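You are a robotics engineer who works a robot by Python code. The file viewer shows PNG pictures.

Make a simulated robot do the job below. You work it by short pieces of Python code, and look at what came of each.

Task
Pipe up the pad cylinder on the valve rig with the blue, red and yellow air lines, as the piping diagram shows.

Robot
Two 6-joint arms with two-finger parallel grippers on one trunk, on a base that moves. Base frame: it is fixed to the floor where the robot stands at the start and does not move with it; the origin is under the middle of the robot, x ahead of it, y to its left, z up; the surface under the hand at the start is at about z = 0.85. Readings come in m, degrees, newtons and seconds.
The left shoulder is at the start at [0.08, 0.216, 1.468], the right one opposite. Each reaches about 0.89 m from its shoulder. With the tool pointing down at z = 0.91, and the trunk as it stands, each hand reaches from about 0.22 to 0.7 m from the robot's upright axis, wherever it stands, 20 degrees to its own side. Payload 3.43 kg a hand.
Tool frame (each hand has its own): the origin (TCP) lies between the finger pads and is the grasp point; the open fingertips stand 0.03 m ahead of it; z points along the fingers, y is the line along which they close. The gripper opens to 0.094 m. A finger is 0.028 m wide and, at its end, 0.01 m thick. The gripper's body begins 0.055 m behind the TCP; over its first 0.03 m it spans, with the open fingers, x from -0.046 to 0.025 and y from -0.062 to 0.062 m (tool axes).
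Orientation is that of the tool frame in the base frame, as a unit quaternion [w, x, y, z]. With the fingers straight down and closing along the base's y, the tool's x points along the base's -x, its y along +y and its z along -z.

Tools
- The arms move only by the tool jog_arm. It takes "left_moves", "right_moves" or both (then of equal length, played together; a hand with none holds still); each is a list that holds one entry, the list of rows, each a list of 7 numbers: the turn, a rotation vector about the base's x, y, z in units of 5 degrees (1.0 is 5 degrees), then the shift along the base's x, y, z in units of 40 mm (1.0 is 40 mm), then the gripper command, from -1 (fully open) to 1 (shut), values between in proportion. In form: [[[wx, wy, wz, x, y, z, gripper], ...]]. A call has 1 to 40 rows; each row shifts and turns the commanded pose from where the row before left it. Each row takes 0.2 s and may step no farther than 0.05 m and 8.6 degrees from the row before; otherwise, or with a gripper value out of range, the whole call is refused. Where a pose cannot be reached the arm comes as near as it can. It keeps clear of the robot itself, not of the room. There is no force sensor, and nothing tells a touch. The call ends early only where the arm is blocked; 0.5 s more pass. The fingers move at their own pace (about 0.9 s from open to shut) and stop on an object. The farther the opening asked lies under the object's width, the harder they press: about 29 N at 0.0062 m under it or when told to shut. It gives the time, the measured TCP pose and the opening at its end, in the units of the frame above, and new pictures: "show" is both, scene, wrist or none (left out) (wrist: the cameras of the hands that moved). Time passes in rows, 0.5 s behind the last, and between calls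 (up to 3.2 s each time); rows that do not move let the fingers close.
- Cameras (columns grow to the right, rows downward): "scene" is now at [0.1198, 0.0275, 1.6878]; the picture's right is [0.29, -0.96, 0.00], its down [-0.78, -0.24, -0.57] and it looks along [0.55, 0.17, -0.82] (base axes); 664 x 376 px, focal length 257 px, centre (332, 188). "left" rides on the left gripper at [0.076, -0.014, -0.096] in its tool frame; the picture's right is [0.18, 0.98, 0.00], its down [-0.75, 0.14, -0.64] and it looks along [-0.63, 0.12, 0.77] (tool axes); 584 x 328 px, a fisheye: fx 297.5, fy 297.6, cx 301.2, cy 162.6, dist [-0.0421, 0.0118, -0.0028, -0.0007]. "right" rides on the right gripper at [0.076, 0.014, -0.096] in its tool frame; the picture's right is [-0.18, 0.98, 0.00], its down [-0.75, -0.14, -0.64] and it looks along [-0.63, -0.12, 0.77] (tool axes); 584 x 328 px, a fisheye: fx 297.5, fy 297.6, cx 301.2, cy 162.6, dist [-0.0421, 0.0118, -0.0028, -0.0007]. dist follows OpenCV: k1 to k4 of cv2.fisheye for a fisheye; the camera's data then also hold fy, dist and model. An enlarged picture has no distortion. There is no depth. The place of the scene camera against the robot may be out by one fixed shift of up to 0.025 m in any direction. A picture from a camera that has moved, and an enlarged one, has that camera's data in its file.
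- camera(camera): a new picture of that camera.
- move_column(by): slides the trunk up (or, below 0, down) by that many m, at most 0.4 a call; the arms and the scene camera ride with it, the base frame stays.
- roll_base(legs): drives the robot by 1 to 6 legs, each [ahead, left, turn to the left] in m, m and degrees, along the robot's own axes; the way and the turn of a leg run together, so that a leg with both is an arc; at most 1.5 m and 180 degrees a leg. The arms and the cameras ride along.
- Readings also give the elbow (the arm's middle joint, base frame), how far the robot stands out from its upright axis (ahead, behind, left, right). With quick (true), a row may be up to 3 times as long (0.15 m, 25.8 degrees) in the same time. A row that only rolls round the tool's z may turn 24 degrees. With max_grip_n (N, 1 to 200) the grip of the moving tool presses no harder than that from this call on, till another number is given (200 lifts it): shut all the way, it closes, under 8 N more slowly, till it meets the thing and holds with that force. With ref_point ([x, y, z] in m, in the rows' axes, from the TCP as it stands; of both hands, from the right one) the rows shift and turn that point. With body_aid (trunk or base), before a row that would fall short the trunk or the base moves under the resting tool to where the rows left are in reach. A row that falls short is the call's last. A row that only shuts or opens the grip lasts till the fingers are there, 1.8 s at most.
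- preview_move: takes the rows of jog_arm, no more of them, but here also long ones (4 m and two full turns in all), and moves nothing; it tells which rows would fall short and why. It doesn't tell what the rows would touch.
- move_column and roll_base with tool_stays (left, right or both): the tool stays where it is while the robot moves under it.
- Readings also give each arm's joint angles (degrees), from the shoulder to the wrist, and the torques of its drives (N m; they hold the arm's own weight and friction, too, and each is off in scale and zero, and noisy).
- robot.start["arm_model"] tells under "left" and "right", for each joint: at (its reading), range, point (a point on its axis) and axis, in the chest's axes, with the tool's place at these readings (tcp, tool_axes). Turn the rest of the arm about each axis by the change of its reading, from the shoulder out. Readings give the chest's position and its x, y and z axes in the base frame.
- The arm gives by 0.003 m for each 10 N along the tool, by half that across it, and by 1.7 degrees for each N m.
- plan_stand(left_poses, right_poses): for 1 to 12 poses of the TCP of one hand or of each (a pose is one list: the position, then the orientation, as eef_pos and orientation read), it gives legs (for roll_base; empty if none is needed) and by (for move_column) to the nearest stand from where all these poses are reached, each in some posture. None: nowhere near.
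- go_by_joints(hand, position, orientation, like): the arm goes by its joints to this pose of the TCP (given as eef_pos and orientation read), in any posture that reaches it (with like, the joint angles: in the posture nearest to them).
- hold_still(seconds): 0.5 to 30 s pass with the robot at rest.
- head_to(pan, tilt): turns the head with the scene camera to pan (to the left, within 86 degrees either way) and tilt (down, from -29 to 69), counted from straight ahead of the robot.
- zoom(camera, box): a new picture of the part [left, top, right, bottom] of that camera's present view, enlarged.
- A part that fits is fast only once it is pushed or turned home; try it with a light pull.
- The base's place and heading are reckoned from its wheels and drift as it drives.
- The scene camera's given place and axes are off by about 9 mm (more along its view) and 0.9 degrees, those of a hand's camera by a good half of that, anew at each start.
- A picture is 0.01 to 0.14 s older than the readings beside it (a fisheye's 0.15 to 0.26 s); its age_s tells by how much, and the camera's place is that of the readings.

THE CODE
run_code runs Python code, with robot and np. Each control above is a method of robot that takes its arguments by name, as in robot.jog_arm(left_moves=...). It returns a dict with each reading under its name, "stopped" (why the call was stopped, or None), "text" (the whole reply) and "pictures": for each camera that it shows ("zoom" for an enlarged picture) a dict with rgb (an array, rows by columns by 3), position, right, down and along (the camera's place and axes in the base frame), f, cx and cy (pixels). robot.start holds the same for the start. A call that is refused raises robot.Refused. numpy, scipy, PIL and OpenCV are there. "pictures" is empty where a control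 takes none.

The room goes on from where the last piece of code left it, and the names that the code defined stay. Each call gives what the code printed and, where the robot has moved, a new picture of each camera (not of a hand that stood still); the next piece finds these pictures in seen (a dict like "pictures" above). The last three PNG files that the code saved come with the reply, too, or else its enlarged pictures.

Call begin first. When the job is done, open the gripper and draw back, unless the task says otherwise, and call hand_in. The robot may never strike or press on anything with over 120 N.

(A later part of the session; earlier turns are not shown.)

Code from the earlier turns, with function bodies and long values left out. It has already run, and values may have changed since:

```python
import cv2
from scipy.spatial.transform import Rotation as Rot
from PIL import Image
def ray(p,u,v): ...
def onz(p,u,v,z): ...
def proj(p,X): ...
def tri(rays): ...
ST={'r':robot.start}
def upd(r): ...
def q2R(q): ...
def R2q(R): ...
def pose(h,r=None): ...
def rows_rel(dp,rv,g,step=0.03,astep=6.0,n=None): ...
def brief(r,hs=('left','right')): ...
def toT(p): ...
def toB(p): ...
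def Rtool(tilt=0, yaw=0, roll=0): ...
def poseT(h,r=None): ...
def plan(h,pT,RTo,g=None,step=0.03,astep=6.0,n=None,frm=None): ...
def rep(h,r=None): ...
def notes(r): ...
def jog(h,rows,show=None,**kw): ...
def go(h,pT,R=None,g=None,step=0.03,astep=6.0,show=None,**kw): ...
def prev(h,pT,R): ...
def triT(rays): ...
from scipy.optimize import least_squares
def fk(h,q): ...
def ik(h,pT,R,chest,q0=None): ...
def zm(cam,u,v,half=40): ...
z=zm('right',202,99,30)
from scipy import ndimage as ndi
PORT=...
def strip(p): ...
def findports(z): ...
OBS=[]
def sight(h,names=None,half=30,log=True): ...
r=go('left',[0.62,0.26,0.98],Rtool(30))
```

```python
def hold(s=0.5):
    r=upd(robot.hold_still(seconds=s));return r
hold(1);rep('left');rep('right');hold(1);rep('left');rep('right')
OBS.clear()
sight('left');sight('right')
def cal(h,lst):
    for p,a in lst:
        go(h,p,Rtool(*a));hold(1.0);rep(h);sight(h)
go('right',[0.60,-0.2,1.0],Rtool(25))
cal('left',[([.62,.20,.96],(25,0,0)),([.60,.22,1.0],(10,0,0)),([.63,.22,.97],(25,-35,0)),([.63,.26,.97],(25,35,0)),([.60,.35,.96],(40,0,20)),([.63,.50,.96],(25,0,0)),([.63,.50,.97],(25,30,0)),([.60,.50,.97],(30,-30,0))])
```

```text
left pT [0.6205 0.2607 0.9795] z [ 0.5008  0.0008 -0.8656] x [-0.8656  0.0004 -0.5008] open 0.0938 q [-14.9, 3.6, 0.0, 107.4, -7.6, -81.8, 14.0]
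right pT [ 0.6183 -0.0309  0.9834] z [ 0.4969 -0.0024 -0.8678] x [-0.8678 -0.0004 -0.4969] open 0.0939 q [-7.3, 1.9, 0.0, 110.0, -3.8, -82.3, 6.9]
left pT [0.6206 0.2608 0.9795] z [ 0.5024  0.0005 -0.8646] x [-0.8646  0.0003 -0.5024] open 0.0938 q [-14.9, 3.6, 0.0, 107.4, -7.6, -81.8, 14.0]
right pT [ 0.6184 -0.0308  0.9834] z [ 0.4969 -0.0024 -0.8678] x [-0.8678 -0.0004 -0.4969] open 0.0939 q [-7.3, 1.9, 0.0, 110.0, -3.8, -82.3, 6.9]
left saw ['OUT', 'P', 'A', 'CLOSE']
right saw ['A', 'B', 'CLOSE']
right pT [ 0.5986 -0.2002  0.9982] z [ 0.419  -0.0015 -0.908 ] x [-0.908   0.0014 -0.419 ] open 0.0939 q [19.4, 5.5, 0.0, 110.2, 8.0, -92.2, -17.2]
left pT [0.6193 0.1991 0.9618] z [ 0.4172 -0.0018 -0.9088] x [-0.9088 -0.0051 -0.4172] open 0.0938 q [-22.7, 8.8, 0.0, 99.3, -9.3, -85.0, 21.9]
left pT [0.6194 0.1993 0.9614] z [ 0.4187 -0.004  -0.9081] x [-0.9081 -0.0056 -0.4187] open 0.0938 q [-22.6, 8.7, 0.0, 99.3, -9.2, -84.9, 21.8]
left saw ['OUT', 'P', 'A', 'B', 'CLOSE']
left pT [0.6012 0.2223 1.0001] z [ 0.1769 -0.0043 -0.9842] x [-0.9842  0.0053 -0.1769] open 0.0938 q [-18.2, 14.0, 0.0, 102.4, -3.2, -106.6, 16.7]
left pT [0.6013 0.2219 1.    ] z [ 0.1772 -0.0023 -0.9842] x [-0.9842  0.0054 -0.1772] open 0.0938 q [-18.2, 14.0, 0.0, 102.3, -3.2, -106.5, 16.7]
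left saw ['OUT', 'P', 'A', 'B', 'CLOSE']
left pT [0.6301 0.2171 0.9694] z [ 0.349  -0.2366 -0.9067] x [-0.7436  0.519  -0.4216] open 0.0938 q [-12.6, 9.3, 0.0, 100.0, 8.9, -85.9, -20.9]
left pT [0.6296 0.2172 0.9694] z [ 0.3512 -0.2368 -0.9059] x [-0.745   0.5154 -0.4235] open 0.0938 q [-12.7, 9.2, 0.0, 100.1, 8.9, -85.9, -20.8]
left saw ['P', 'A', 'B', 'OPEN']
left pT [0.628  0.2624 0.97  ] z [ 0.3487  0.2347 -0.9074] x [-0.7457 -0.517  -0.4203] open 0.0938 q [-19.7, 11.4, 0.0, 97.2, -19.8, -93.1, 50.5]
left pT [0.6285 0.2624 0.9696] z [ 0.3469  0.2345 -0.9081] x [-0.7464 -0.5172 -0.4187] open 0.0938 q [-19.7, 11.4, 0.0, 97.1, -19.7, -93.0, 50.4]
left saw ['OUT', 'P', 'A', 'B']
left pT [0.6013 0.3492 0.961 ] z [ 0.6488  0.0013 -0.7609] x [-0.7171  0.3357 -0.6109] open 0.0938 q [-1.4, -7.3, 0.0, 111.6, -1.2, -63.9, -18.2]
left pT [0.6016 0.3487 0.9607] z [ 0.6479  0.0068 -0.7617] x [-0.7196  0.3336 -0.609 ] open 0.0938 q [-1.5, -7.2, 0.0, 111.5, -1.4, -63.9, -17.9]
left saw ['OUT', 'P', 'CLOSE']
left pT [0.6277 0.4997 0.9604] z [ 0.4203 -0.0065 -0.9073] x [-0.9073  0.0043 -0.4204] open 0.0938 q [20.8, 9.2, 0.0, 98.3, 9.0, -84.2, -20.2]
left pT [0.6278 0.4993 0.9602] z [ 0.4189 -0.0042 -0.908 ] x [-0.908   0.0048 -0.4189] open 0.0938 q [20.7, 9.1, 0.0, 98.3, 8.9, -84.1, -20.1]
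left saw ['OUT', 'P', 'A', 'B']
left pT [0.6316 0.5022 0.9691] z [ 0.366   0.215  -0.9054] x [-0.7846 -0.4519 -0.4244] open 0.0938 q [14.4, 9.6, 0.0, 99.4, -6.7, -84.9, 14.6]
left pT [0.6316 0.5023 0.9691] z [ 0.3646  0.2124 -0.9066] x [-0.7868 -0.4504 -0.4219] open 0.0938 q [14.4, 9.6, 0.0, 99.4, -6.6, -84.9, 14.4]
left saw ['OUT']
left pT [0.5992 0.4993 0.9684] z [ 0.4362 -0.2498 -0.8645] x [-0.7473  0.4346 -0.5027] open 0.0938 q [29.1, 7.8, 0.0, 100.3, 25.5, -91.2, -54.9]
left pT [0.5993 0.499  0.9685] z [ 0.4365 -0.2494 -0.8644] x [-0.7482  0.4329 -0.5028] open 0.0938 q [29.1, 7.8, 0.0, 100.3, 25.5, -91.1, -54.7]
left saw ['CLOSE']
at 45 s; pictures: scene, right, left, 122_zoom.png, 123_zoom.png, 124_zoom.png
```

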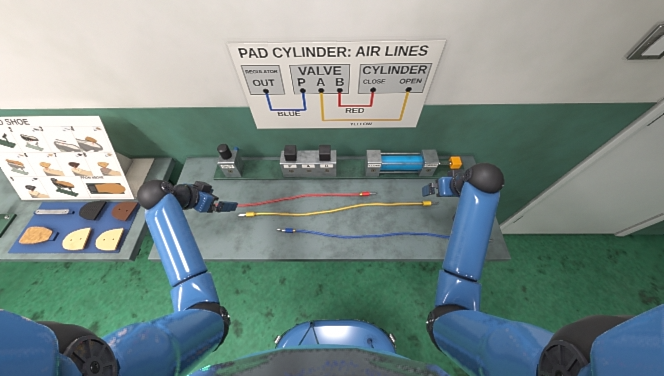

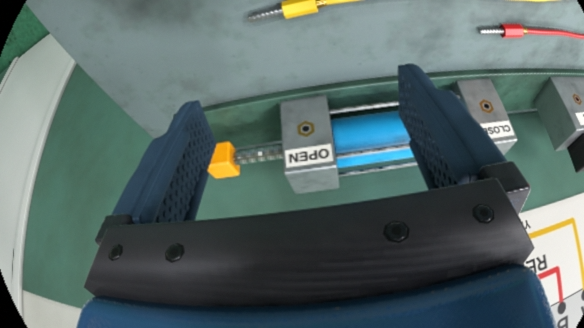

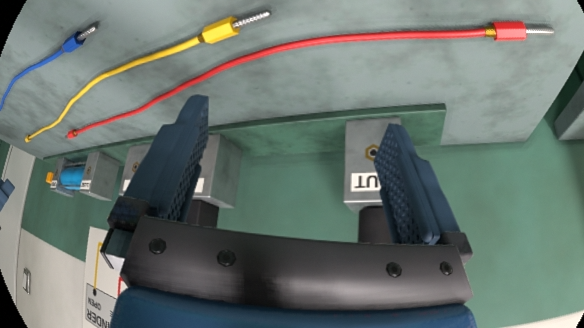

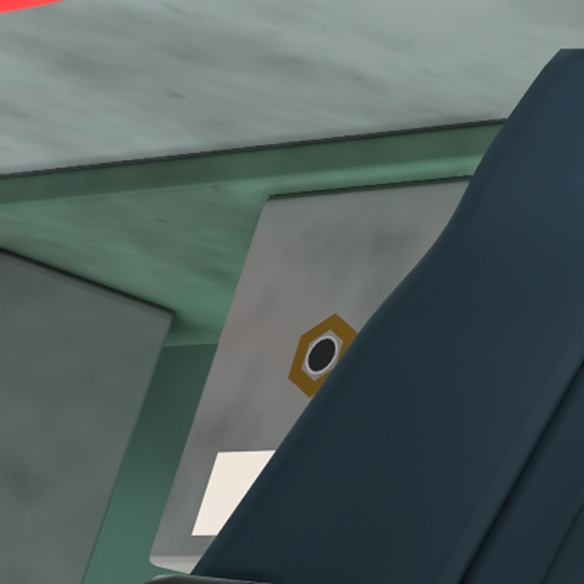

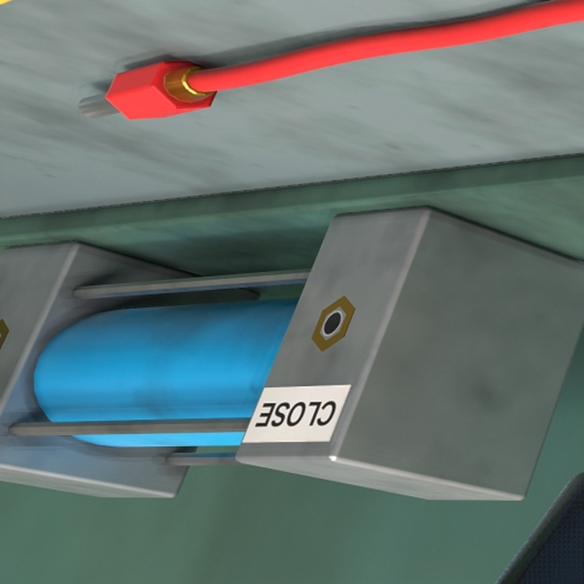

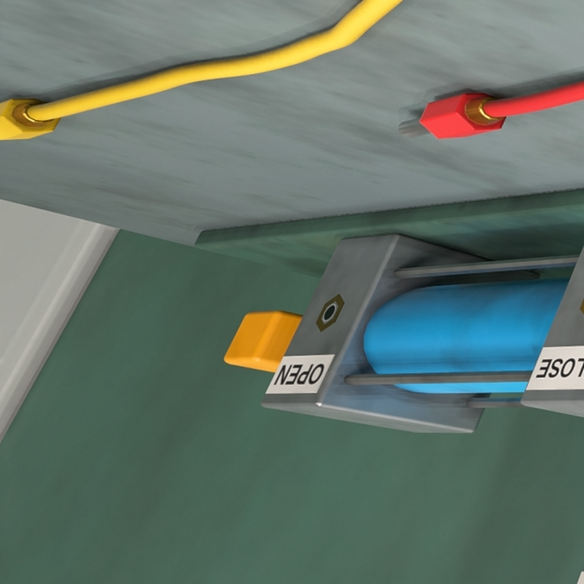

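```python
go('left',[0.60,0.52,1.0],Rtool(25))
hold(1);sight('left');sight('right')
def cal(h,lst):
    for p,a in lst:
        jog(h,plan(h,p,Rtool(*a)));hold(1.0);print(np.round((poseT(h)[0]-p)*1000,1),end=' ');sight(h)
cal('right',[([.63,-.22,.96],(25,0,0)),([.61,-.2,.97],(25,30,0)),([.60,-.1,.96],(40,0,-20)),([.63,-.02,.97],(25,-35,0)),([.63,-.02,.96],(25,0,0)),([.60,-.02,1.0],(10,0,0)),([.60,.02,.97],(25,35,0)),([.62,.17,.97],(30,15,0)),([.58,.05,.98],(30,0,15))])
def fixcam(h,p,dl):
    Rc=np.stack([p['right'],p['down'],p['along']],1);U,_,Vt=np.linalg.svd(Rc);Rc=U@Vt
    q=dict(p);q['position']=np.array(p['position'])+Rc@dl[:3];R2=Rc@Rot.from_rotvec(dl[3:]).as_matrix()
    q['right'],q['down'],q['along']=R2[:,0],R2[:,1],R2[:,2];return q
names=list(PORT)
def resid(x):
    out=[]
    for h,n,p,a,b,*_ in OBS:
        dl=x[:6] if h=='left' else x[6:12]
        q=fixcam(h,p,dl);X=toB(x[12+3*names.index(n):15+3*names.index(n)])
        o,d=ray(q,*a);e=(X-o)-d*((X-o)@d);w=0.25/max(0.25,np.linalg.norm(X-o))
        out+=list(toT(e)*1000*w)
    return np.r_[out,x[[0,1,2,6,7,8]]/0.01*0.3,x[[3,4,5,9,10,11]]/0.02*0.3]
x0=np.r_[np.zeros(12),np.concatenate([PORT[n] for n in names])]
s=least_squares(resid,x0,loss='soft_l1',x_scale=0.001)
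print(s.x[:6],s.x[6:12]);print(s.x[12:].reshape(-1,3))
e=resid(s.x)[:-12].reshape(-1,3);print('rms',np.sqrt((e**2).sum(1).mean()))
for o,ee in zip(OBS,e): print(o[0],o[1],o[7],np.round(ee,2))
```

```text
left pT [0.6009 0.5202 0.9989] z [ 0.4192 -0.0001 -0.9079] x [-0.9079 -0.0047 -0.4192] open 0.0938 q [24.9, 8.0, 0.0, 107.4, 10.3, -92.6, -22.3]
left saw ['OUT', 'P', 'A', 'B']
right saw ['CLOSE', 'OPEN']
[ 1.4 -0.9 -0.1] right saw ['CLOSE', 'OPEN']
[ 0.7  0.2 -1.4] right saw ['CLOSE', 'OPEN']
[-0.2  0.2  2.3] right saw ['P', 'A', 'CLOSE', 'OPEN']
[-0.1 -0.5 -2.1] right saw ['OPEN']
[-0.9 -0.4  1.2] right saw ['A', 'B', 'CLOSE']
[-1.   0.1  0. ] right saw ['P', 'A', 'CLOSE']
[ 0.2  0.3 -2.4] right saw ['A', 'B']
[ 0.2  0.8 -0.4] right saw ['OUT', 'P', 'A', 'B', 'CLOSE']
[ 2.5 -3.5  0.9] right saw ['P', 'A', 'CLOSE']
[ 0.0002 -0.0056 -0.0085 -0.0082  0.0073  0.0141] [-0.0008  0.0038  0.0088 -0.0071  0.0023  0.0046]
[[ 0.7577  0.5115  0.9   ]
 [ 0.7554  0.2871  0.8996]
 [ 0.7547  0.222   0.8992]
 [ 0.754   0.1569  0.899 ]
 [ 0.7515 -0.0132  0.8991]
 [ 0.7483 -0.2132  0.8991]]
rms 0.6682486957186033
left OUT 20.7 [ 0.03 -0.3  -0.59]
left P 20.7 [-0.13 -0.28 -0.36]
left A 20.7 [-0.2  -0.2  -0.39]
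left CLOSE 20.7 [-0.12 -0.11 -0.01]
right A 20.7 [-0.33  0.59  0.48]
right B 20.7 [-0.28  0.7   0.44]
right CLOSE 20.7 [0.24 1.29 0.5 ]
left OUT 24.6 [0.16 0.06 0.54]
left P 24.6 [0.36 0.14 0.92]
left A 24.6 [0.39 0.03 0.86]
left B 24.6 [ 0.38 -0.1   0.85]
left CLOSE 24.6 [ 0.16 -0.39  0.98]
left OUT 26.5 [-0.61  0.44 -0.13]
left P 26.5 [-0.36  0.46 -0.31]
left A 26.5 [-0.33  0.25 -0.44]
left B 26.5 [-0.32  0.02 -0.46]
left CLOSE 26.5 [-0.41 -0.35 -0.14]
left P 29.4 [ 0.2  -0.29  0.34]
left A 29.4 [ 0.09 -0.17  0.25]
left B 29.4 [ 0.08 -0.06  0.21]
left OPEN 29.4 [-0.2  -0.2   0.41]
left OUT 33.2 [-0.27  0.13 -0.15]
left P 33.2 [-0.17  0.27 -0.07]
left A 33.2 [-0.16  0.32 -0.17]
left B 33.2 [-0.11  0.38 -0.26]
left OUT 36.5 [-0.11 -0.06 -0.51]
left P 36.5 [-0.18 -0.13 -0.53]
left CLOSE 36.5 [-0.21 -0.09 -0.32]
left OUT 39.3 [-0.69  0.64 -1.35]
left P 39.3 [-0.25  0.24 -0.97]
left A 39.3 [-0.28  0.14 -0.92]
left B 39.3 [-0.3   0.05 -0.78]
left OUT 41.8 [ 0.98 -0.2   1.64]
left CLOSE 45.3 [ 0.19  0.15 -0.32]
left OUT 48.0 [ 0.38 -0.52  0.65]
left P 48.0 [ 0.35 -0.09  0.74]
left A 48.0 [0.37 0.01 0.63]
left B 48.0 [0.35 0.02 0.56]
right CLOSE 48.0 [ 0.33 -0.65 -0.2 ]
right OPEN 48.0 [-0.12 -0.22 -0.16]
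right CLOSE 49.9 [-0.32 -0.06 -0.72]
right OPEN 49.9 [-0.38  0.2  -0.72]
right CLOSE 52.3 [-0.18  0.02 -0.29]
right OPEN 52.3 [0.09 0.06 0.18]
right P 54.6 [-0.09  0.06 -0.02]
right A 54.6 [-0.06  0.02 -0.08]
right CLOSE 54.6 [0.01 0.1  0.14]
right OPEN 54.6 [-0.   -0.29  0.32]
right OPEN 58.1 [0.7  0.42 0.22]
right A 60.6 [ 0.1  -0.11 -0.03]
right B 60.6 [ 0.07 -0.27 -0.24]
right CLOSE 60.6 [-0.1   0.09 -0.2 ]
right P 62.6 [0.15 0.   0.2 ]
right A 62.6 [ 0.24 -0.17  0.11]
right CLOSE 62.6 [ 0.34 -0.34  0.45]
right A 65.4 [ 0.17 -0.24 -0.16]
right B 65.4 [ 0.24 -0.39 -0.12]
right OUT 68.1 [ 0.06 -0.03  0.04]
right P 68.1 [ 0.12 -0.18  0.04]
right A 68.1 [ 0.04 -0.27 -0.08]
right B 68.1 [-0.05 -0.25 -0.11]
right CLOSE 68.1 [-0.01 -0.04  0.03]
right P 70.5 [ 0.08 -0.04  0.1 ]
right A 70.5 [ 0.04 -0.08  0.  ]
right CLOSE 70.5 [ 0.1   0.45 -0.11]
at 70 s; pictures: scene, right, left, 199_zoom.png, 200_zoom.png, 201_zoom.png
```

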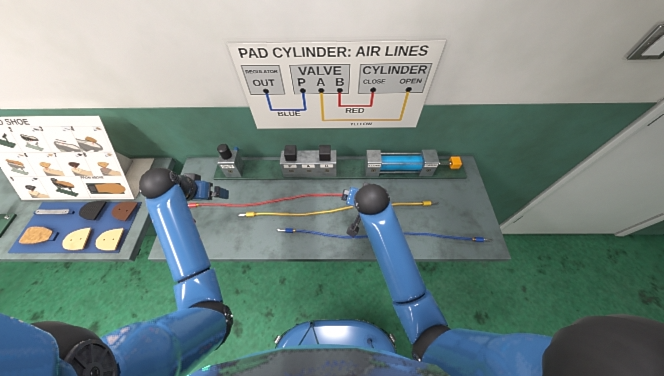

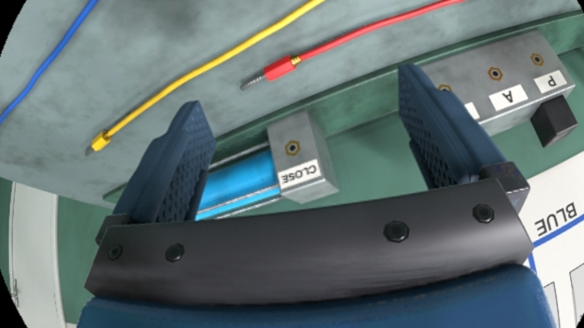

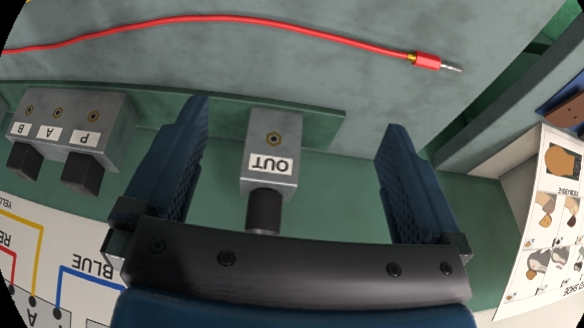

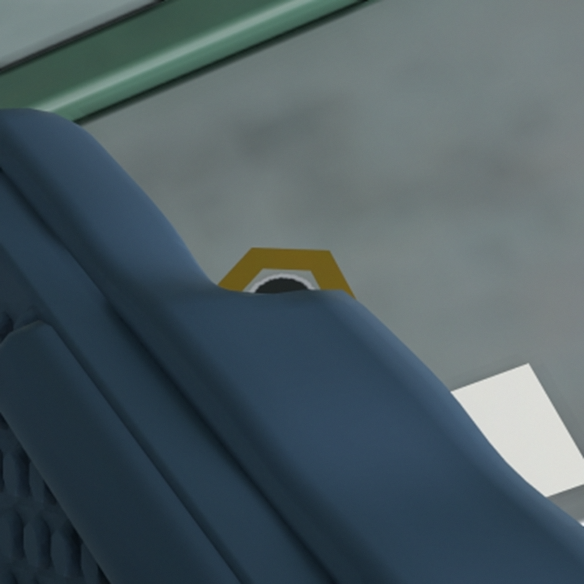

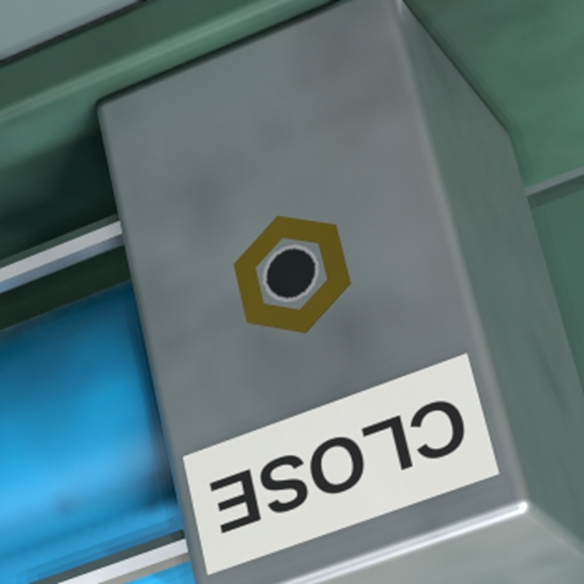

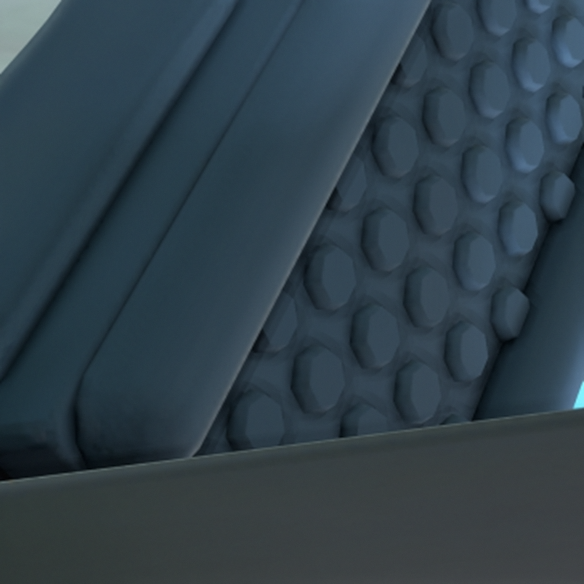

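```python
DL={'left':s.x[:6].copy(),'right':s.x[6:12].copy()}
for i,n in enumerate(names): PORT[n]=s.x[12+3*i:15+3*i].copy()
def camT(h,p):
    q=fixcam(h,p,DL[h]) if h in DL else dict(p)
    for k in('position','right','down','along'): q[k]=toT(q[k])
    return q
def look(h,X,half=45):
    c=camT(h,robot.camera(camera=h)['pictures'][h]);u,v=proj(c,X)[0]
    return camT(h,zm(h,u,v,half))
CMD={h:poseT(h) for h in('left','right')}
def mv(h,p=None,R=None,g=None,step=0.03,astep=6.0,settle=0,quiet=False,**kw):
    p=CMD[h][0] if p is None else np.array(p,float);R=CMD[h][1] if R is None else R
    rows=plan(h,p,R,g,step,astep,frm=CMD[h])
    ok=True
    while rows:
        r=jog(h,rows[:40],**kw);rows=rows[40:]
        if r['stopped'] or 'out of reach' in r['text']: ok=False;break
    CMD[h]=(p.copy(),R.copy()) if ok else poseT(h)
    if settle: hold(settle)
    if not quiet: err(h)
    return ok
def err(h):
    p,R=poseT(h);print(h,'at',p,'err mm',np.round((p-CMD[h][0])*1000,1),'deg',np.round(Rot.from_matrix(R@CMD[h][1].T).as_rotvec(degrees=True),1),'open',ST['r'][h+'_opening'],ST['r'][h+'_joint angles'])
def gv(w): return float(np.clip(1-2*w/0.094,-1,1))
def sheet(ims,fn='s.png',size=584):
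    ims=[cv2.resize(i,(int(i.shape[1]*size/i.shape[0]),size),interpolation=cv2.INTER_AREA) for i in ims]
    Image.fromarray(np.hstack(ims)).save(fn)
X=np.array([0.675,0.01,0.857])
V=[look('right',X)]
mv('right',[0.63,0.02,0.96],Rtool(15,-40),settle=.6);V.append(look('right',X))
mv('right',[0.66,0.04,0.96],Rtool(25,-90),settle=.6);V.append(look('right',X))
sheet([v['rgb'] for v in V])
```

```text
right at [0.6294 0.0233 0.9623] err mm [-0.6  3.3  2.3] deg [ 0.2 -0.4 -0. ] open 0.0939 [-17.2, 15.5, 0.0, 92.3, -12.6, -98.9, 54.5]
right at [0.6591 0.0428 0.9609] err mm [-0.9  2.8  0.9] deg [ 0.1 -0.1  0. ] open 0.0939 [-22.3, 30.8, 0.0, 66.2, -24.0, -105.5, 107.6]
at 75 s; pictures: scene, right, s.png
```

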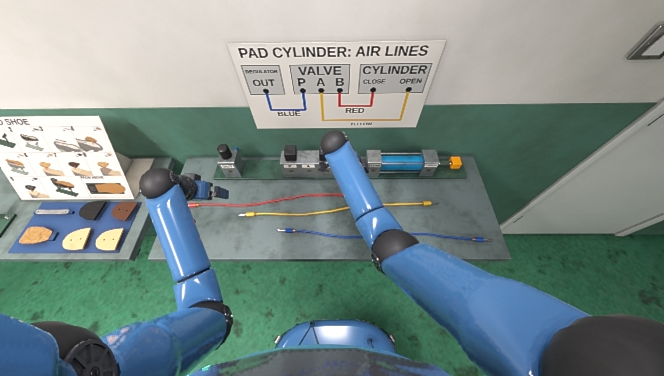

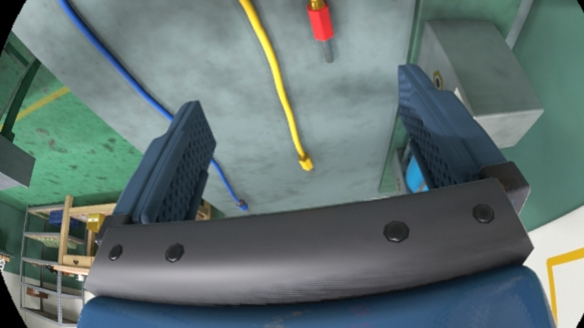

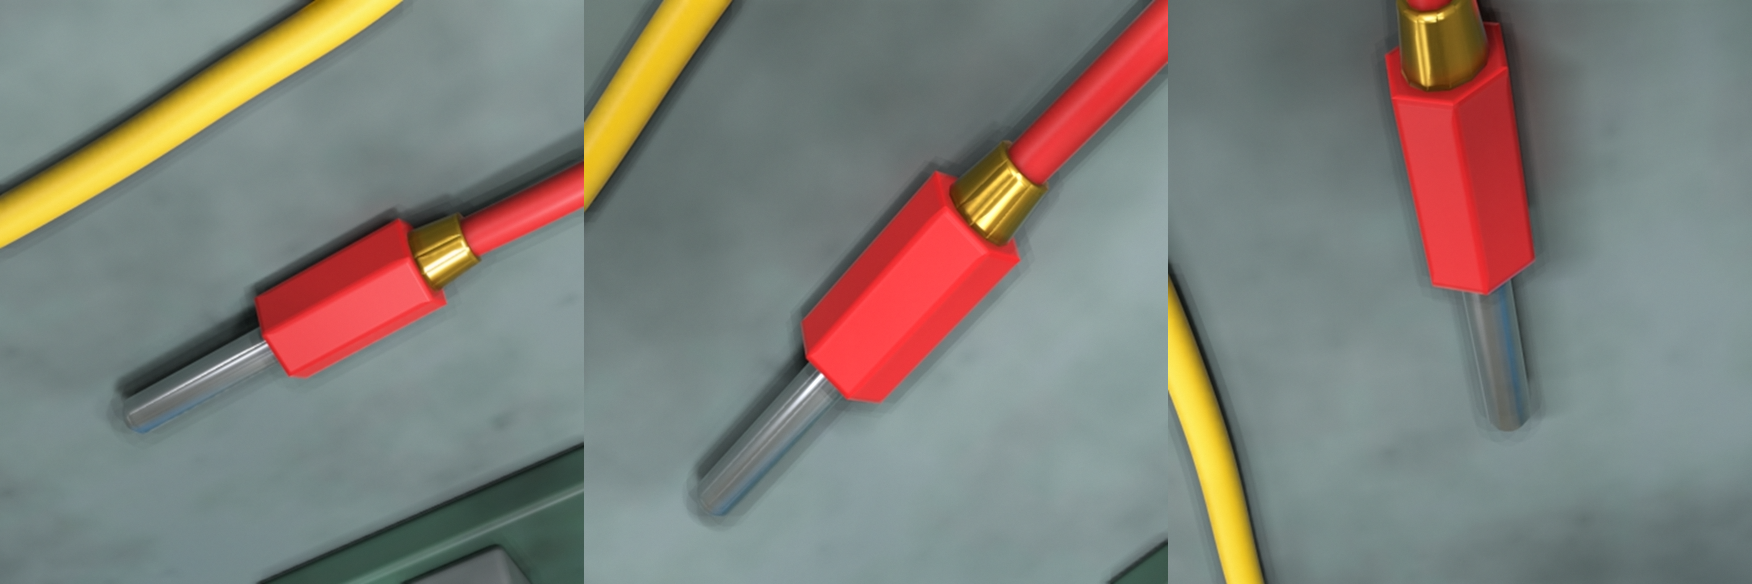

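```python
def cmask(rgb,col):
    hsv=cv2.cvtColor(cv2.GaussianBlur(rgb,(0,0),0.8),cv2.COLOR_RGB2HSV).astype(int);H,S,Vv=hsv[...,0],hsv[...,1],hsv[...,2]
    if col=='red': m=((H<8)|(H>170))&(S>120)&(Vv>45)
    if col=='yellow': m=(H>18)&(H<32)&(S>110)&(Vv>70)
    if col=='blue': m=(H>105)&(H<122)&(S>165)&(Vv>55)
    return m
def paxes(yaw,pitch,roll):
    return Rot.from_euler('ZYX',[yaw,-pitch,roll],degrees=True).as_matrix()
def hexv(x,L,Rr):
    A=paxes(*x[3:6]);a=np.radians(np.arange(6)*60)
    ring=np.stack([0*a,Rr*np.cos(a),Rr*np.sin(a)],1)
    return np.vstack([ring+[-L/2,0,0],ring+[L/2,0,0]])@A.T+x[:3]
def sd_hull(P,pts):
    idx=cv2.convexHull(P.astype(np.float32),returnPoints=False)[:,0];Hh=P[idx]
    e=np.roll(Hh,-1,0)-Hh;n=np.stack([e[:,1],-e[:,0]],1);n/=np.linalg.norm(n,axis=1)[:,None]+1e-9
    n*=np.sign(((Hh-Hh.mean(0))*n).sum(1))[:,None]
    return ((pts[:,None,:]-Hh[None])*n[None]).sum(2).max(1)
def outline(v,col,X):
    m=cmask(v['rgb'],col);m=ndi.binary_opening(m,iterations=2);lab,n=ndi.label(m)
    u=proj(v,X)[0];best=min(range(1,n+1),key=lambda i:np.linalg.norm(np.array(ndi.center_of_mass(lab==i))[::-1]-u) if (lab==i).sum()>500 else 1e9)
    c=max(cv2.findContours((lab==best).astype(np.uint8),cv2.RETR_EXTERNAL,cv2.CHAIN_APPROX_NONE)[0],key=len)[:,0].astype(float)
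    return c[sd_hull(c,c)>-2.0][::2]
def draw(v,x,L,Rr,Ls=None,rs=0.003):
    im=v['rgb'].copy();P=proj(v,hexv(x,L,Rr))
    def ln(a,b,c=(0,255,255)): cv2.line(im,tuple(np.round(a*16).astype(int)),tuple(np.round(b*16).astype(int)),c,1,cv2.LINE_AA,4)
    for i in range(6):
        ln(P[i],P[(i+1)%6]);ln(P[6+i],P[6+(i+1)%6]);ln(P[i],P[6+i])
    if Ls:
        A=paxes(*x[3:6]);a=np.linspace(0,2*np.pi,25)
        Q=proj(v,np.stack([0*a+L/2+Ls,rs*np.cos(a),rs*np.sin(a)],1)@A.T+x[:3])
        for i in range(24): ln(Q[i],Q[i+1],(0,255,0))
        ln(*proj(v,np.array([[L/2,0,0],[L/2+Ls,0,0]])@A.T+x[:3]),(0,255,0))
    return im
X0=tri([ray(V[0],350,298),ray(V[1],908-584,287),ray(V[2],1462-1168,170)]);print(X0)
tip=tri([ray(V[0],130,413),ray(V[1],711-584,499),ray(V[2],1508-1168,418)]);print(tip,np.linalg.norm(tip[0]-X0[0]))
OL=[outline(v,'red',X0[0]) for v in V]
def f(x):
    return np.r_[np.concatenate([(sd_hull(proj(v,hexv(x[:6],x[6],x[7]))+x[8+2*i:10+2*i],o)+0.5) for i,(v,o) in enumerate(zip(V,OL))]),x[8:]/3]
best=min((least_squares(f,np.r_[X0[0],-90,0,ro,0.028,0.008,np.zeros(6)],loss='soft_l1',x_scale=[.001]*3+[1,1,3,.001,.001]+[1]*6) for ro in(0,15,30,45)),key=lambda s:s.cost)
print(best.x,best.cost,[len(o) for o in OL]);x=best.x
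ax=paxes(*x[3:6])[:,0];print('tip along',(tip[0]-x[:3])@ax)
sheet([draw(v,x[:6],x[6],x[7],(tip[0]-x[:3])@ax-x[6]/2) for v in V])
```

```text
(array([0.6761, 0.0167, 0.8576]), [0.0006914692459623633, 0.00042211163411880886, 0.0010973049353759942])
(array([ 0.6787, -0.0249,  0.8568]), [0.0007063835789008832, 0.00027736908906213757, 0.0008907579595889186]) 0.041692093782643005
[  0.6815   0.0137   0.8517 -85.5134  -1.2209 -28.9579   0.0265   0.0076   9.5847  -0.6943  -6.2622  -8.6278 -35.2973  21.1384] 98.49979407034685 [204, 226, 297]
tip along 0.03812706065639787
at 75 s; pictures: s.png
```

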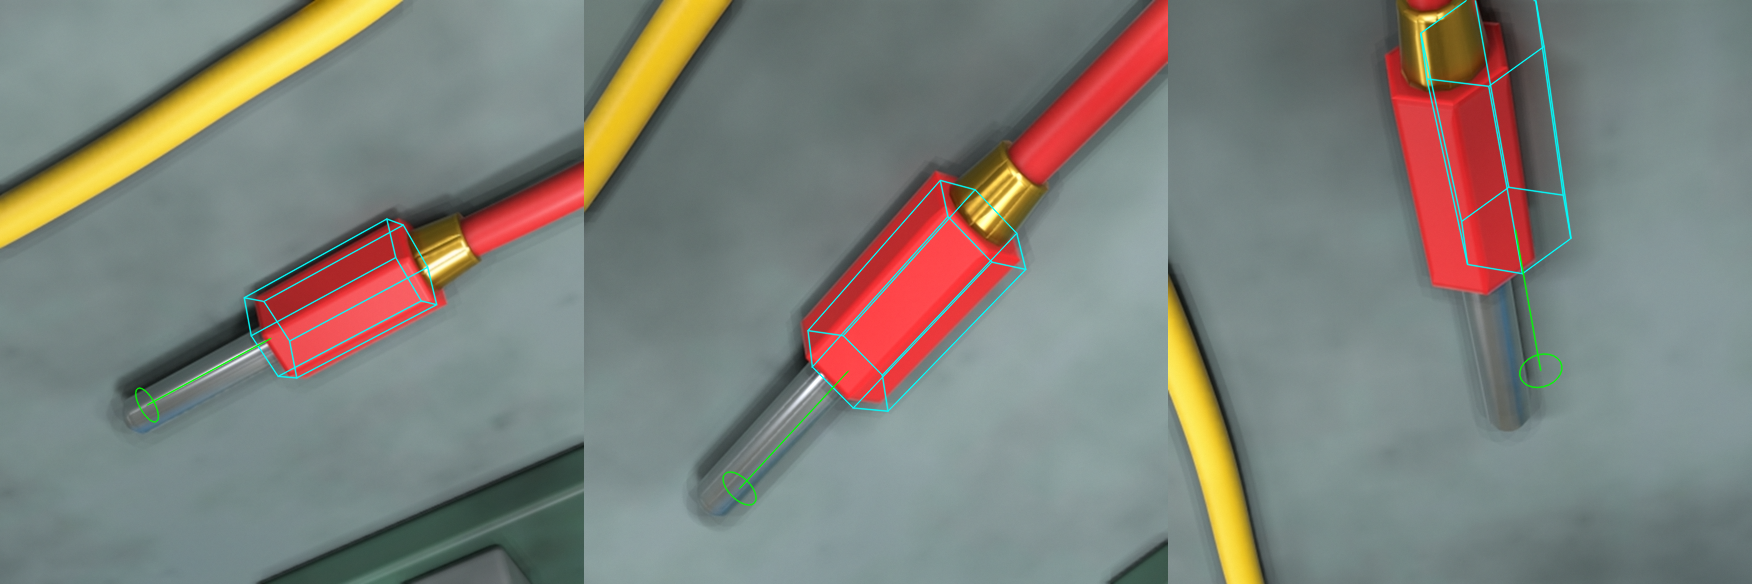

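```python
def rob(e,c=1.0): return np.sign(e)*np.sqrt(2*c*c*(np.sqrt(1+(e/c)**2)-1))
def f(x):
    return np.r_[np.concatenate([rob(sd_hull(proj(v,hexv(x[:6],x[6],x[7]))+x[8+2*i:10+2*i],o)+0.5)*0.3 for i,(v,o) in enumerate(zip(V,OL))]),x[8:]/3]
best=min((least_squares(f,np.r_[X0[0],-86,0,ro,0.026,0.0075,np.zeros(6)],x_scale=[.001]*3+[1,1,3,.001,.001]+[1]*6) for ro in(0,15,30,45)),key=lambda s:s.cost)
print(best.x,best.cost,[len(o) for o in OL]);x=best.x
ax=paxes(*x[3:6])[:,0];print('tip along',(tip[0]-x[:3])@ax)
sheet([draw(v,x[:6],x[6],x[7],(tip[0]-x[:3])@ax-x[6]/2) for v in V])
```

```text
[  0.6769   0.0162   0.8568 -86.4995  -0.0022  33.7255   0.0257   0.0074   1.851   -2.687   -0.9662  -0.8417   0.1879   3.3256] 14.363856228788018 [204, 226, 297]
tip along 0.04110968324125988
at 75 s; pictures: s.png
```

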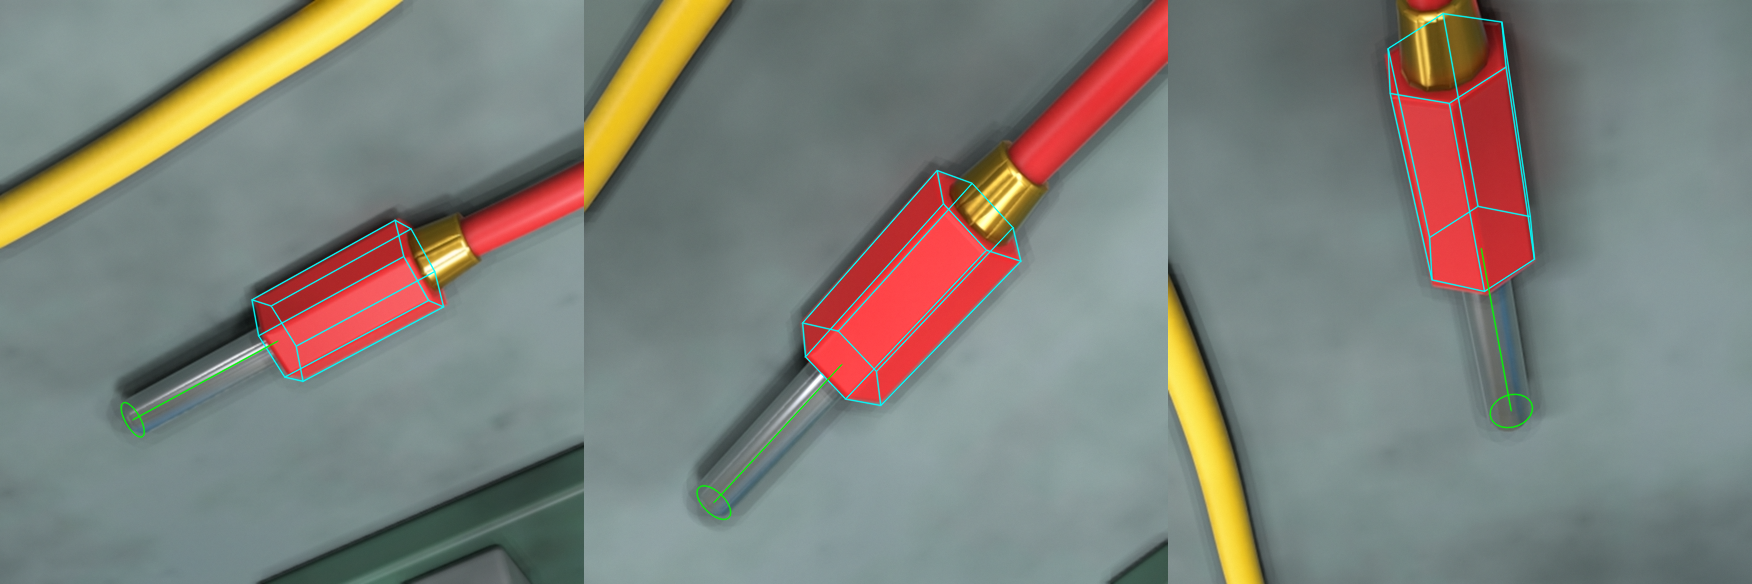

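```python
PL,PR,PS=0.026,0.0075,0.028
redR=x[:6].copy()
def inTool(h,X):
    p,R=poseT(h);return (np.array(X)-p)@R
def onToolY(h,v,u,w,y):
    p,R=poseT(h);o,d=ray(v,u,w);o=(o-p)@R;d=d@R;return o+d*(y-o[1])/d[1]
c=camT('right',robot.camera(camera='right')['pictures']['right'])
print('cam in tool',inTool('right',c['position']))
for uv,y in [((199,101),-.047),((215,143),-.047),((399,66),.047),((399,112),.047)]: print(onToolY('right',c,*uv,y))
mv('right',g=gv(0.032),settle=1.0)
c=camT('right',robot.camera(camera='right')['pictures']['right'])
za=camT('right',zm('right',310,120,80))
zb=look('left',poseT('right')[0],40)
sheet([za['rgb'],zb['rgb']])
```

```text
cam in tool [ 0.066   0.0118 -0.0932]
[ 0.0122 -0.047   0.0272]
[-0.0121 -0.047   0.0256]
[0.0123 0.047  0.0277]
[-0.0133  0.047   0.0293]
right at [0.6593 0.0418 0.9602] err mm [-0.7  1.8  0.2] deg [ 0.1 -0.1  0. ] open 0.0325 [-22.3, 30.9, 0.0, 66.1, -23.9, -105.5, 107.6]
at 77 s; pictures: scene, right, s.png
```

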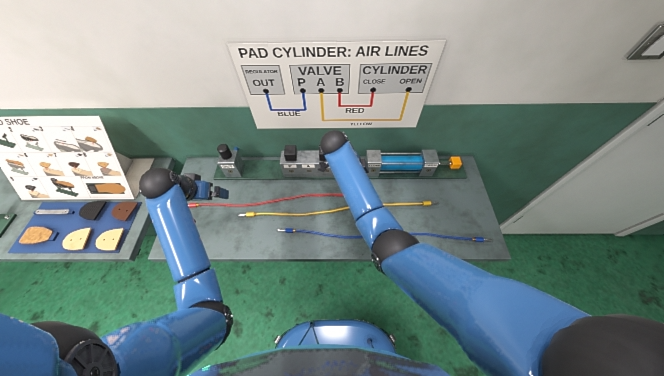

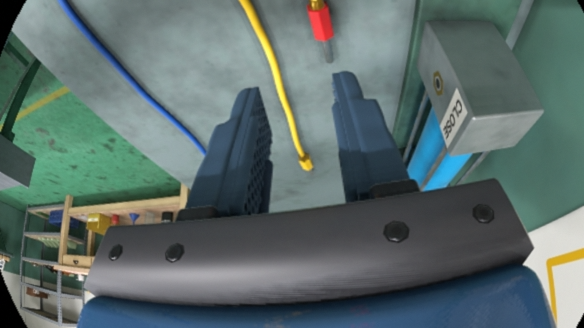

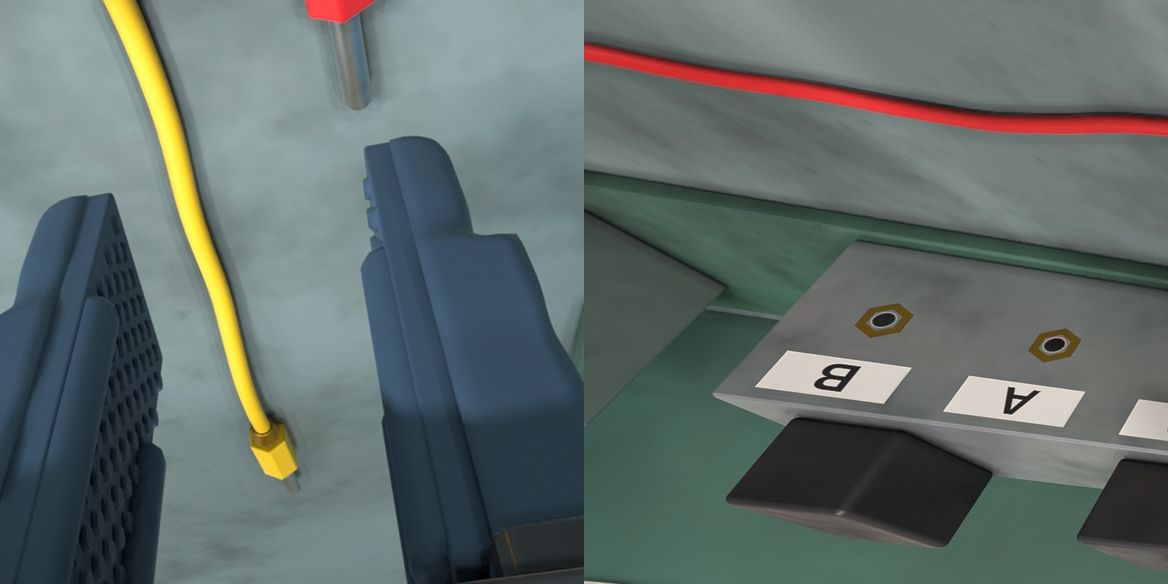

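```python
TILT=20;ZT=0.8495
def grasp_pose(x,tilt=TILT,back=0.002,clear=0.0005):
    R=Rtool(tilt,x[3]);a=np.array([np.cos(np.radians(x[3])),np.sin(np.radians(x[3])),0])
    tipc=x[:3]-a*back;tipc[2]=ZT+clear+0.0125*np.sin(np.radians(tilt))
    return tipc-0.03*R[:,2],R
def fitplug(views,col,x0,prior=(0.003,0.003,0.0005,5,0.3,30),rolls=(0,15,30,45),mask=None):
    OL=[outline(v,col,x0[:3]) for v in views]
    def f(x):
        return np.r_[np.concatenate([rob(sd_hull(proj(v,hexv(x[:6],PL,PR))+x[6+2*i:8+2*i],o)+1.0)*0.3 for i,(v,o) in enumerate(zip(views,OL))]),x[6:]/3,(x[:6]-x0)/np.array(prior)]
    b=min((least_squares(f,np.r_[x0[:5],ro,np.zeros(2*len(views))],x_scale=[.001]*3+[1,1,3]+[1]*2*len(views)) for ro in rolls),key=lambda s:s.cost)
    print('plug',b.x[:6],'cost',round(b.cost,1));return b.x[:6]
def fine(h,p,R,n=2,tol=0.0007):
    # closed-loop: bring the reading onto the wanted pose
    for i in range(n):
        pm,Rm=poseT(h);e=np.array(p)-pm;er=Rot.from_matrix(R@Rm.T).as_rotvec()
        if np.linalg.norm(e)<tol and np.degrees(np.linalg.norm(er))<0.4: break
        if np.linalg.norm(e)>0.006: print('big error',e);break
        mv(h,CMD[h][0]+e,Rot.from_rotvec(er).as_matrix()@CMD[h][1],quiet=True)
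    print(h,'fine',poseT(h)[0],'off',np.round((poseT(h)[0]-p)*1000,1))
gp,gR=grasp_pose(redR);print(gp)
mv('right',gp+[0,0,0.025],gR,step=0.02,settle=0.5)
v=look('right',redR[:3],55)
x0=redR.copy();x0[2]=0.857;x0[4]=0
x1=fitplug([v],'red',x0)
sheet([draw(v,x1,PL,PR,PS)])
```

```text
[0.6762 0.0284 0.8825]
right at [0.6746 0.0305 0.9083] err mm [-1.6  2.2  0.8] deg [-0.3 -0.   0.2] open 0.0325 [-19.3, 31.9, 0.0, 56.2, -19.5, -93.5, 105.4]
plug [  0.6762   0.0178   0.8562 -86.9022  -0.2253  30.0196] cost 7.5
at 79 s; pictures: scene, right, s.png
```

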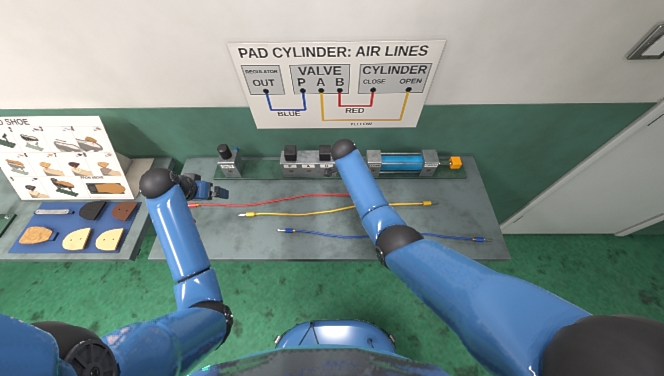

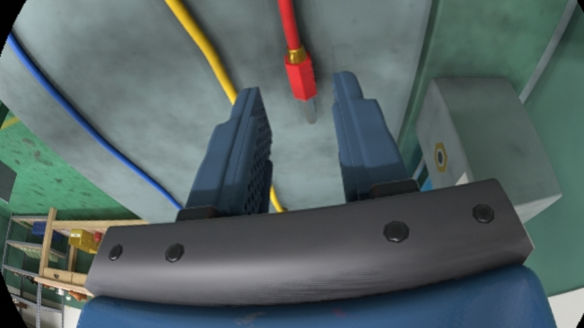

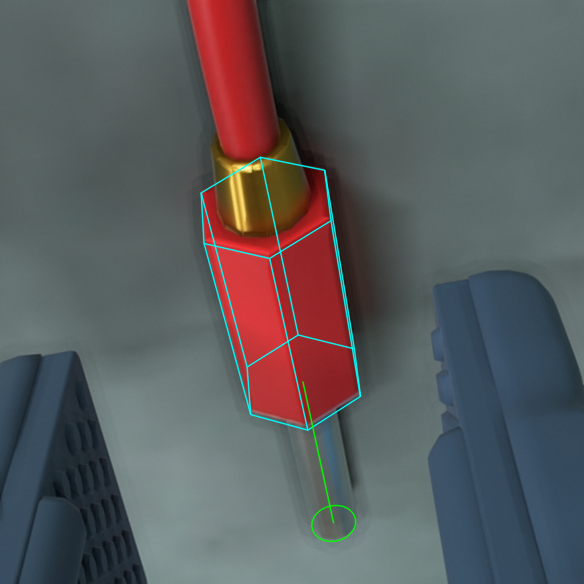

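```python
redR[:2]=(redR[:2]+x1[:2])/2
gp,gR=grasp_pose(redR)
fine('right',gp+[0,0,0.025],gR)
mv('right',CMD['right'][0]+[0,0,-0.021],step=0.008)
fine('right',gp+[0,0,0.004],gR)
mv('right',CMD['right'][0]+[0,0,-0.004],step=0.004,settle=0.5)
print(gp,ST['r']['right_joint torques'])
v=look('right',redR[:3],55)
x1=fitplug([v],'red',np.r_[redR[:2],0.857,redR[3],0,30],rolls=(30,))
print(inTool('right',x1[:3]))
sheet([draw(v,x1,PL,PR,PS)])
```

```text
right fine [0.6763 0.0303 0.9065] off [ 0.5  1.1 -1. ]
right at [0.6746 0.0293 0.8854] err mm [-2.3  1.7  1.3] deg [-0. -0.  0.] open 0.0325 [-19.1, 33.3, 0.0, 49.5, -19.4, -88.7, 107.4]
right fine [0.6759 0.0278 0.8865] off [ 0.1 -1.4  0. ]
right at [0.6742 0.0284 0.8829] err mm [-2.5  3.1  1.1] deg [ 0.  -0.   0.4] open 0.0321 [-18.7, 32.9, 0.0, 49.8, -19.0, -88.1, 106.6]
[0.6758 0.0292 0.8825] [-0.81, 19.07, -1.36, 4.95, -0.21, -0.09, 0.04]
plug [  0.6763   0.0167   0.8557 -86.9863  -0.3555  29.2652] cost 13.4
[-0.0019  0.0014  0.0296]
at 83 s; pictures: scene, right, s.png
```

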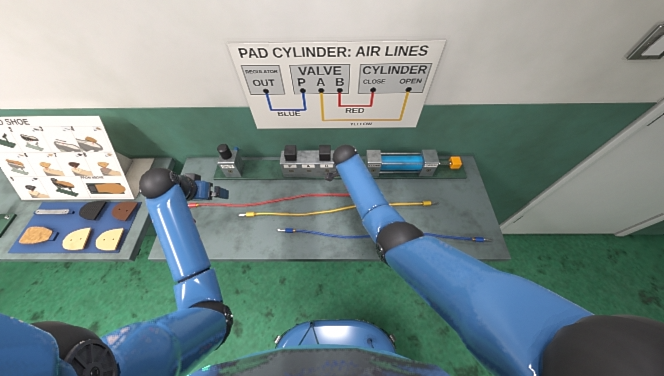

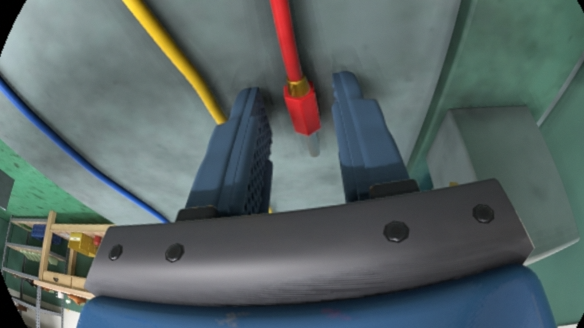

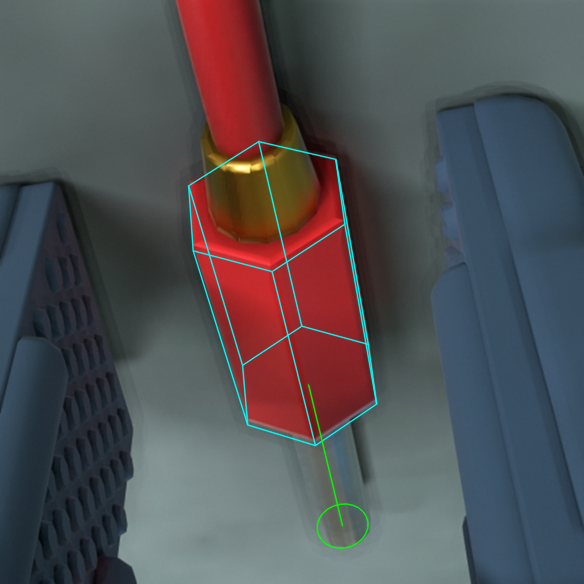

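```python
print(onToolY('right',v,55,182,-0.017))
mv('right',CMD['right'][0]+[0.001,0,0],quiet=True)
mv('right',g=1.0,settle=0.5)
va=look('right',redR[:3],55)
mv('right',CMD['right'][0]+[0,0,0.03],step=0.01,settle=0.5)
vb=look('right',redR[:3]+[0,0,0.03],55)
sheet([va['rgb'],vb['rgb']])
```

```text
[ 0.0128 -0.017   0.0315]
right at [0.6746 0.028  0.8829] err mm [-3.1  2.8  1.1] deg [ 0.  -0.   0.4] open 0.0138 [-18.7, 32.9, 0.0, 49.7, -19.0, -88.1, 106.6]
right at [0.6766 0.0272 0.9127] err mm [-1.1  2.   0.9] deg [ 0.  -0.   0.4] open 0.0138 [-18.6, 31.8, 0.0, 57.3, -19.0, -94.1, 104.5]
at 86 s; pictures: scene, right, s.png
```

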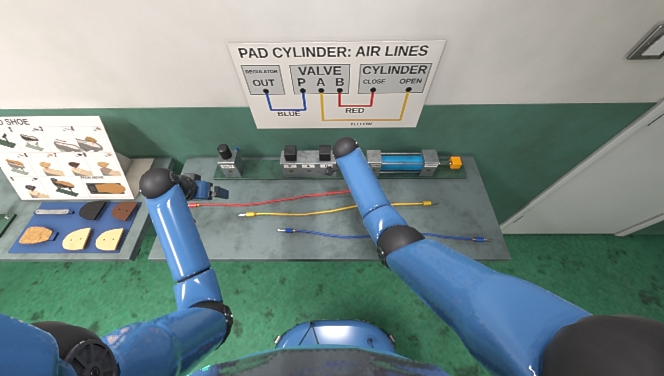

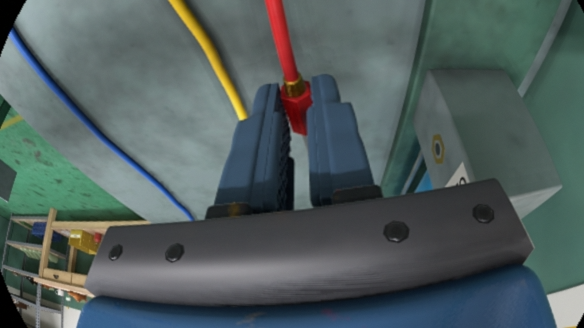

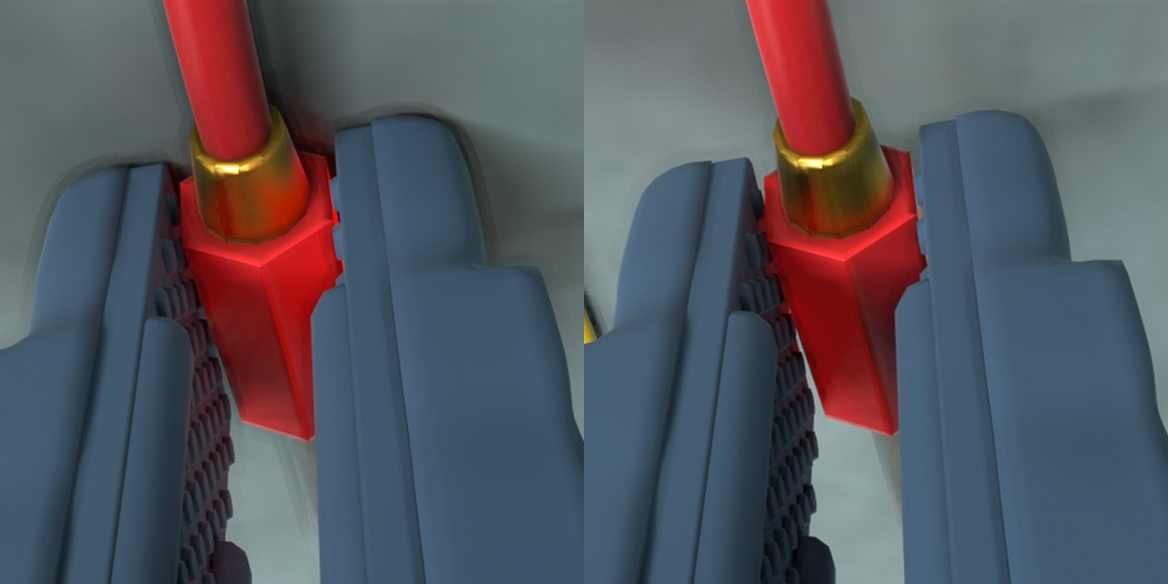

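```python
NY=-0.74;NIN=np.array([np.cos(np.radians(NY)),np.sin(np.radians(NY)),0])
HELD={}
HELD['right']=(np.array([-0.002,0,0.029]),np.array([-np.cos(np.radians(20)),0,np.sin(np.radians(20))]))
def tiptool(h): c,a=HELD[h];return c+a*(PL/2+PS)
def tool_for(h,tipT,axis=None,tilt=TILT):
    axis=NIN if axis is None else axis
    R0=Rtool(tilt,np.degrees(np.arctan2(axis[1],axis[0])));a=R0@HELD[h][1]
    w=np.cross(a,axis);R=Rot.from_rotvec(w/max(np.linalg.norm(w),1e-9)*np.arcsin(np.linalg.norm(w))).as_matrix()@R0
    return np.array(tipT)-R@tiptool(h),R
def tipnow(h):
    p,R=poseT(h);return p+R@tiptool(h),R@HELD[h][1]
mv('right',CMD['right'][0]+[-0.01,0,0.025],step=0.015,quiet=True)
p,R=tool_for('right',PORT['CLOSE']-0.03*NIN);print(p)
mv('right',p+[0,0,0.01],R,astep=5,quiet=True)
mv('right',p,R,settle=0.5)
print(tipnow('right'))
for pp,a in [([0.66,0.13,0.95],(25,-60,0)),([0.69,0.15,0.95],(35,-80,0)),([0.68,0.15,0.95],(40,-80,0))]:
    print(ik('left',np.array(pp),Rtool(*a),toT(ST['r']['chest position'])))
```

```text
[ 0.6687 -0.0121  0.9257]
right at [ 0.6675 -0.0109  0.9259] err mm [-1.2  1.2  0.2] deg [0.2 0.  0.1] open 0.0138 [-8.5, 13.7, 0.0, 87.5, -3.0, -81.3, 9.2]
(array([ 0.7203, -0.0114,  0.8993]), array([ 0.9999, -0.0119, -0.0009]))
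(array([-18.,  20.,  81.,  17., -82., -41.]), 0.0)
(array([-10.,  27.,  67.,  33., -82., -71.]), 0.0)
(array([ -9.,  24.,  70.,  38., -81., -73.]), 0.0)
at 92 s; pictures: scene, right
```

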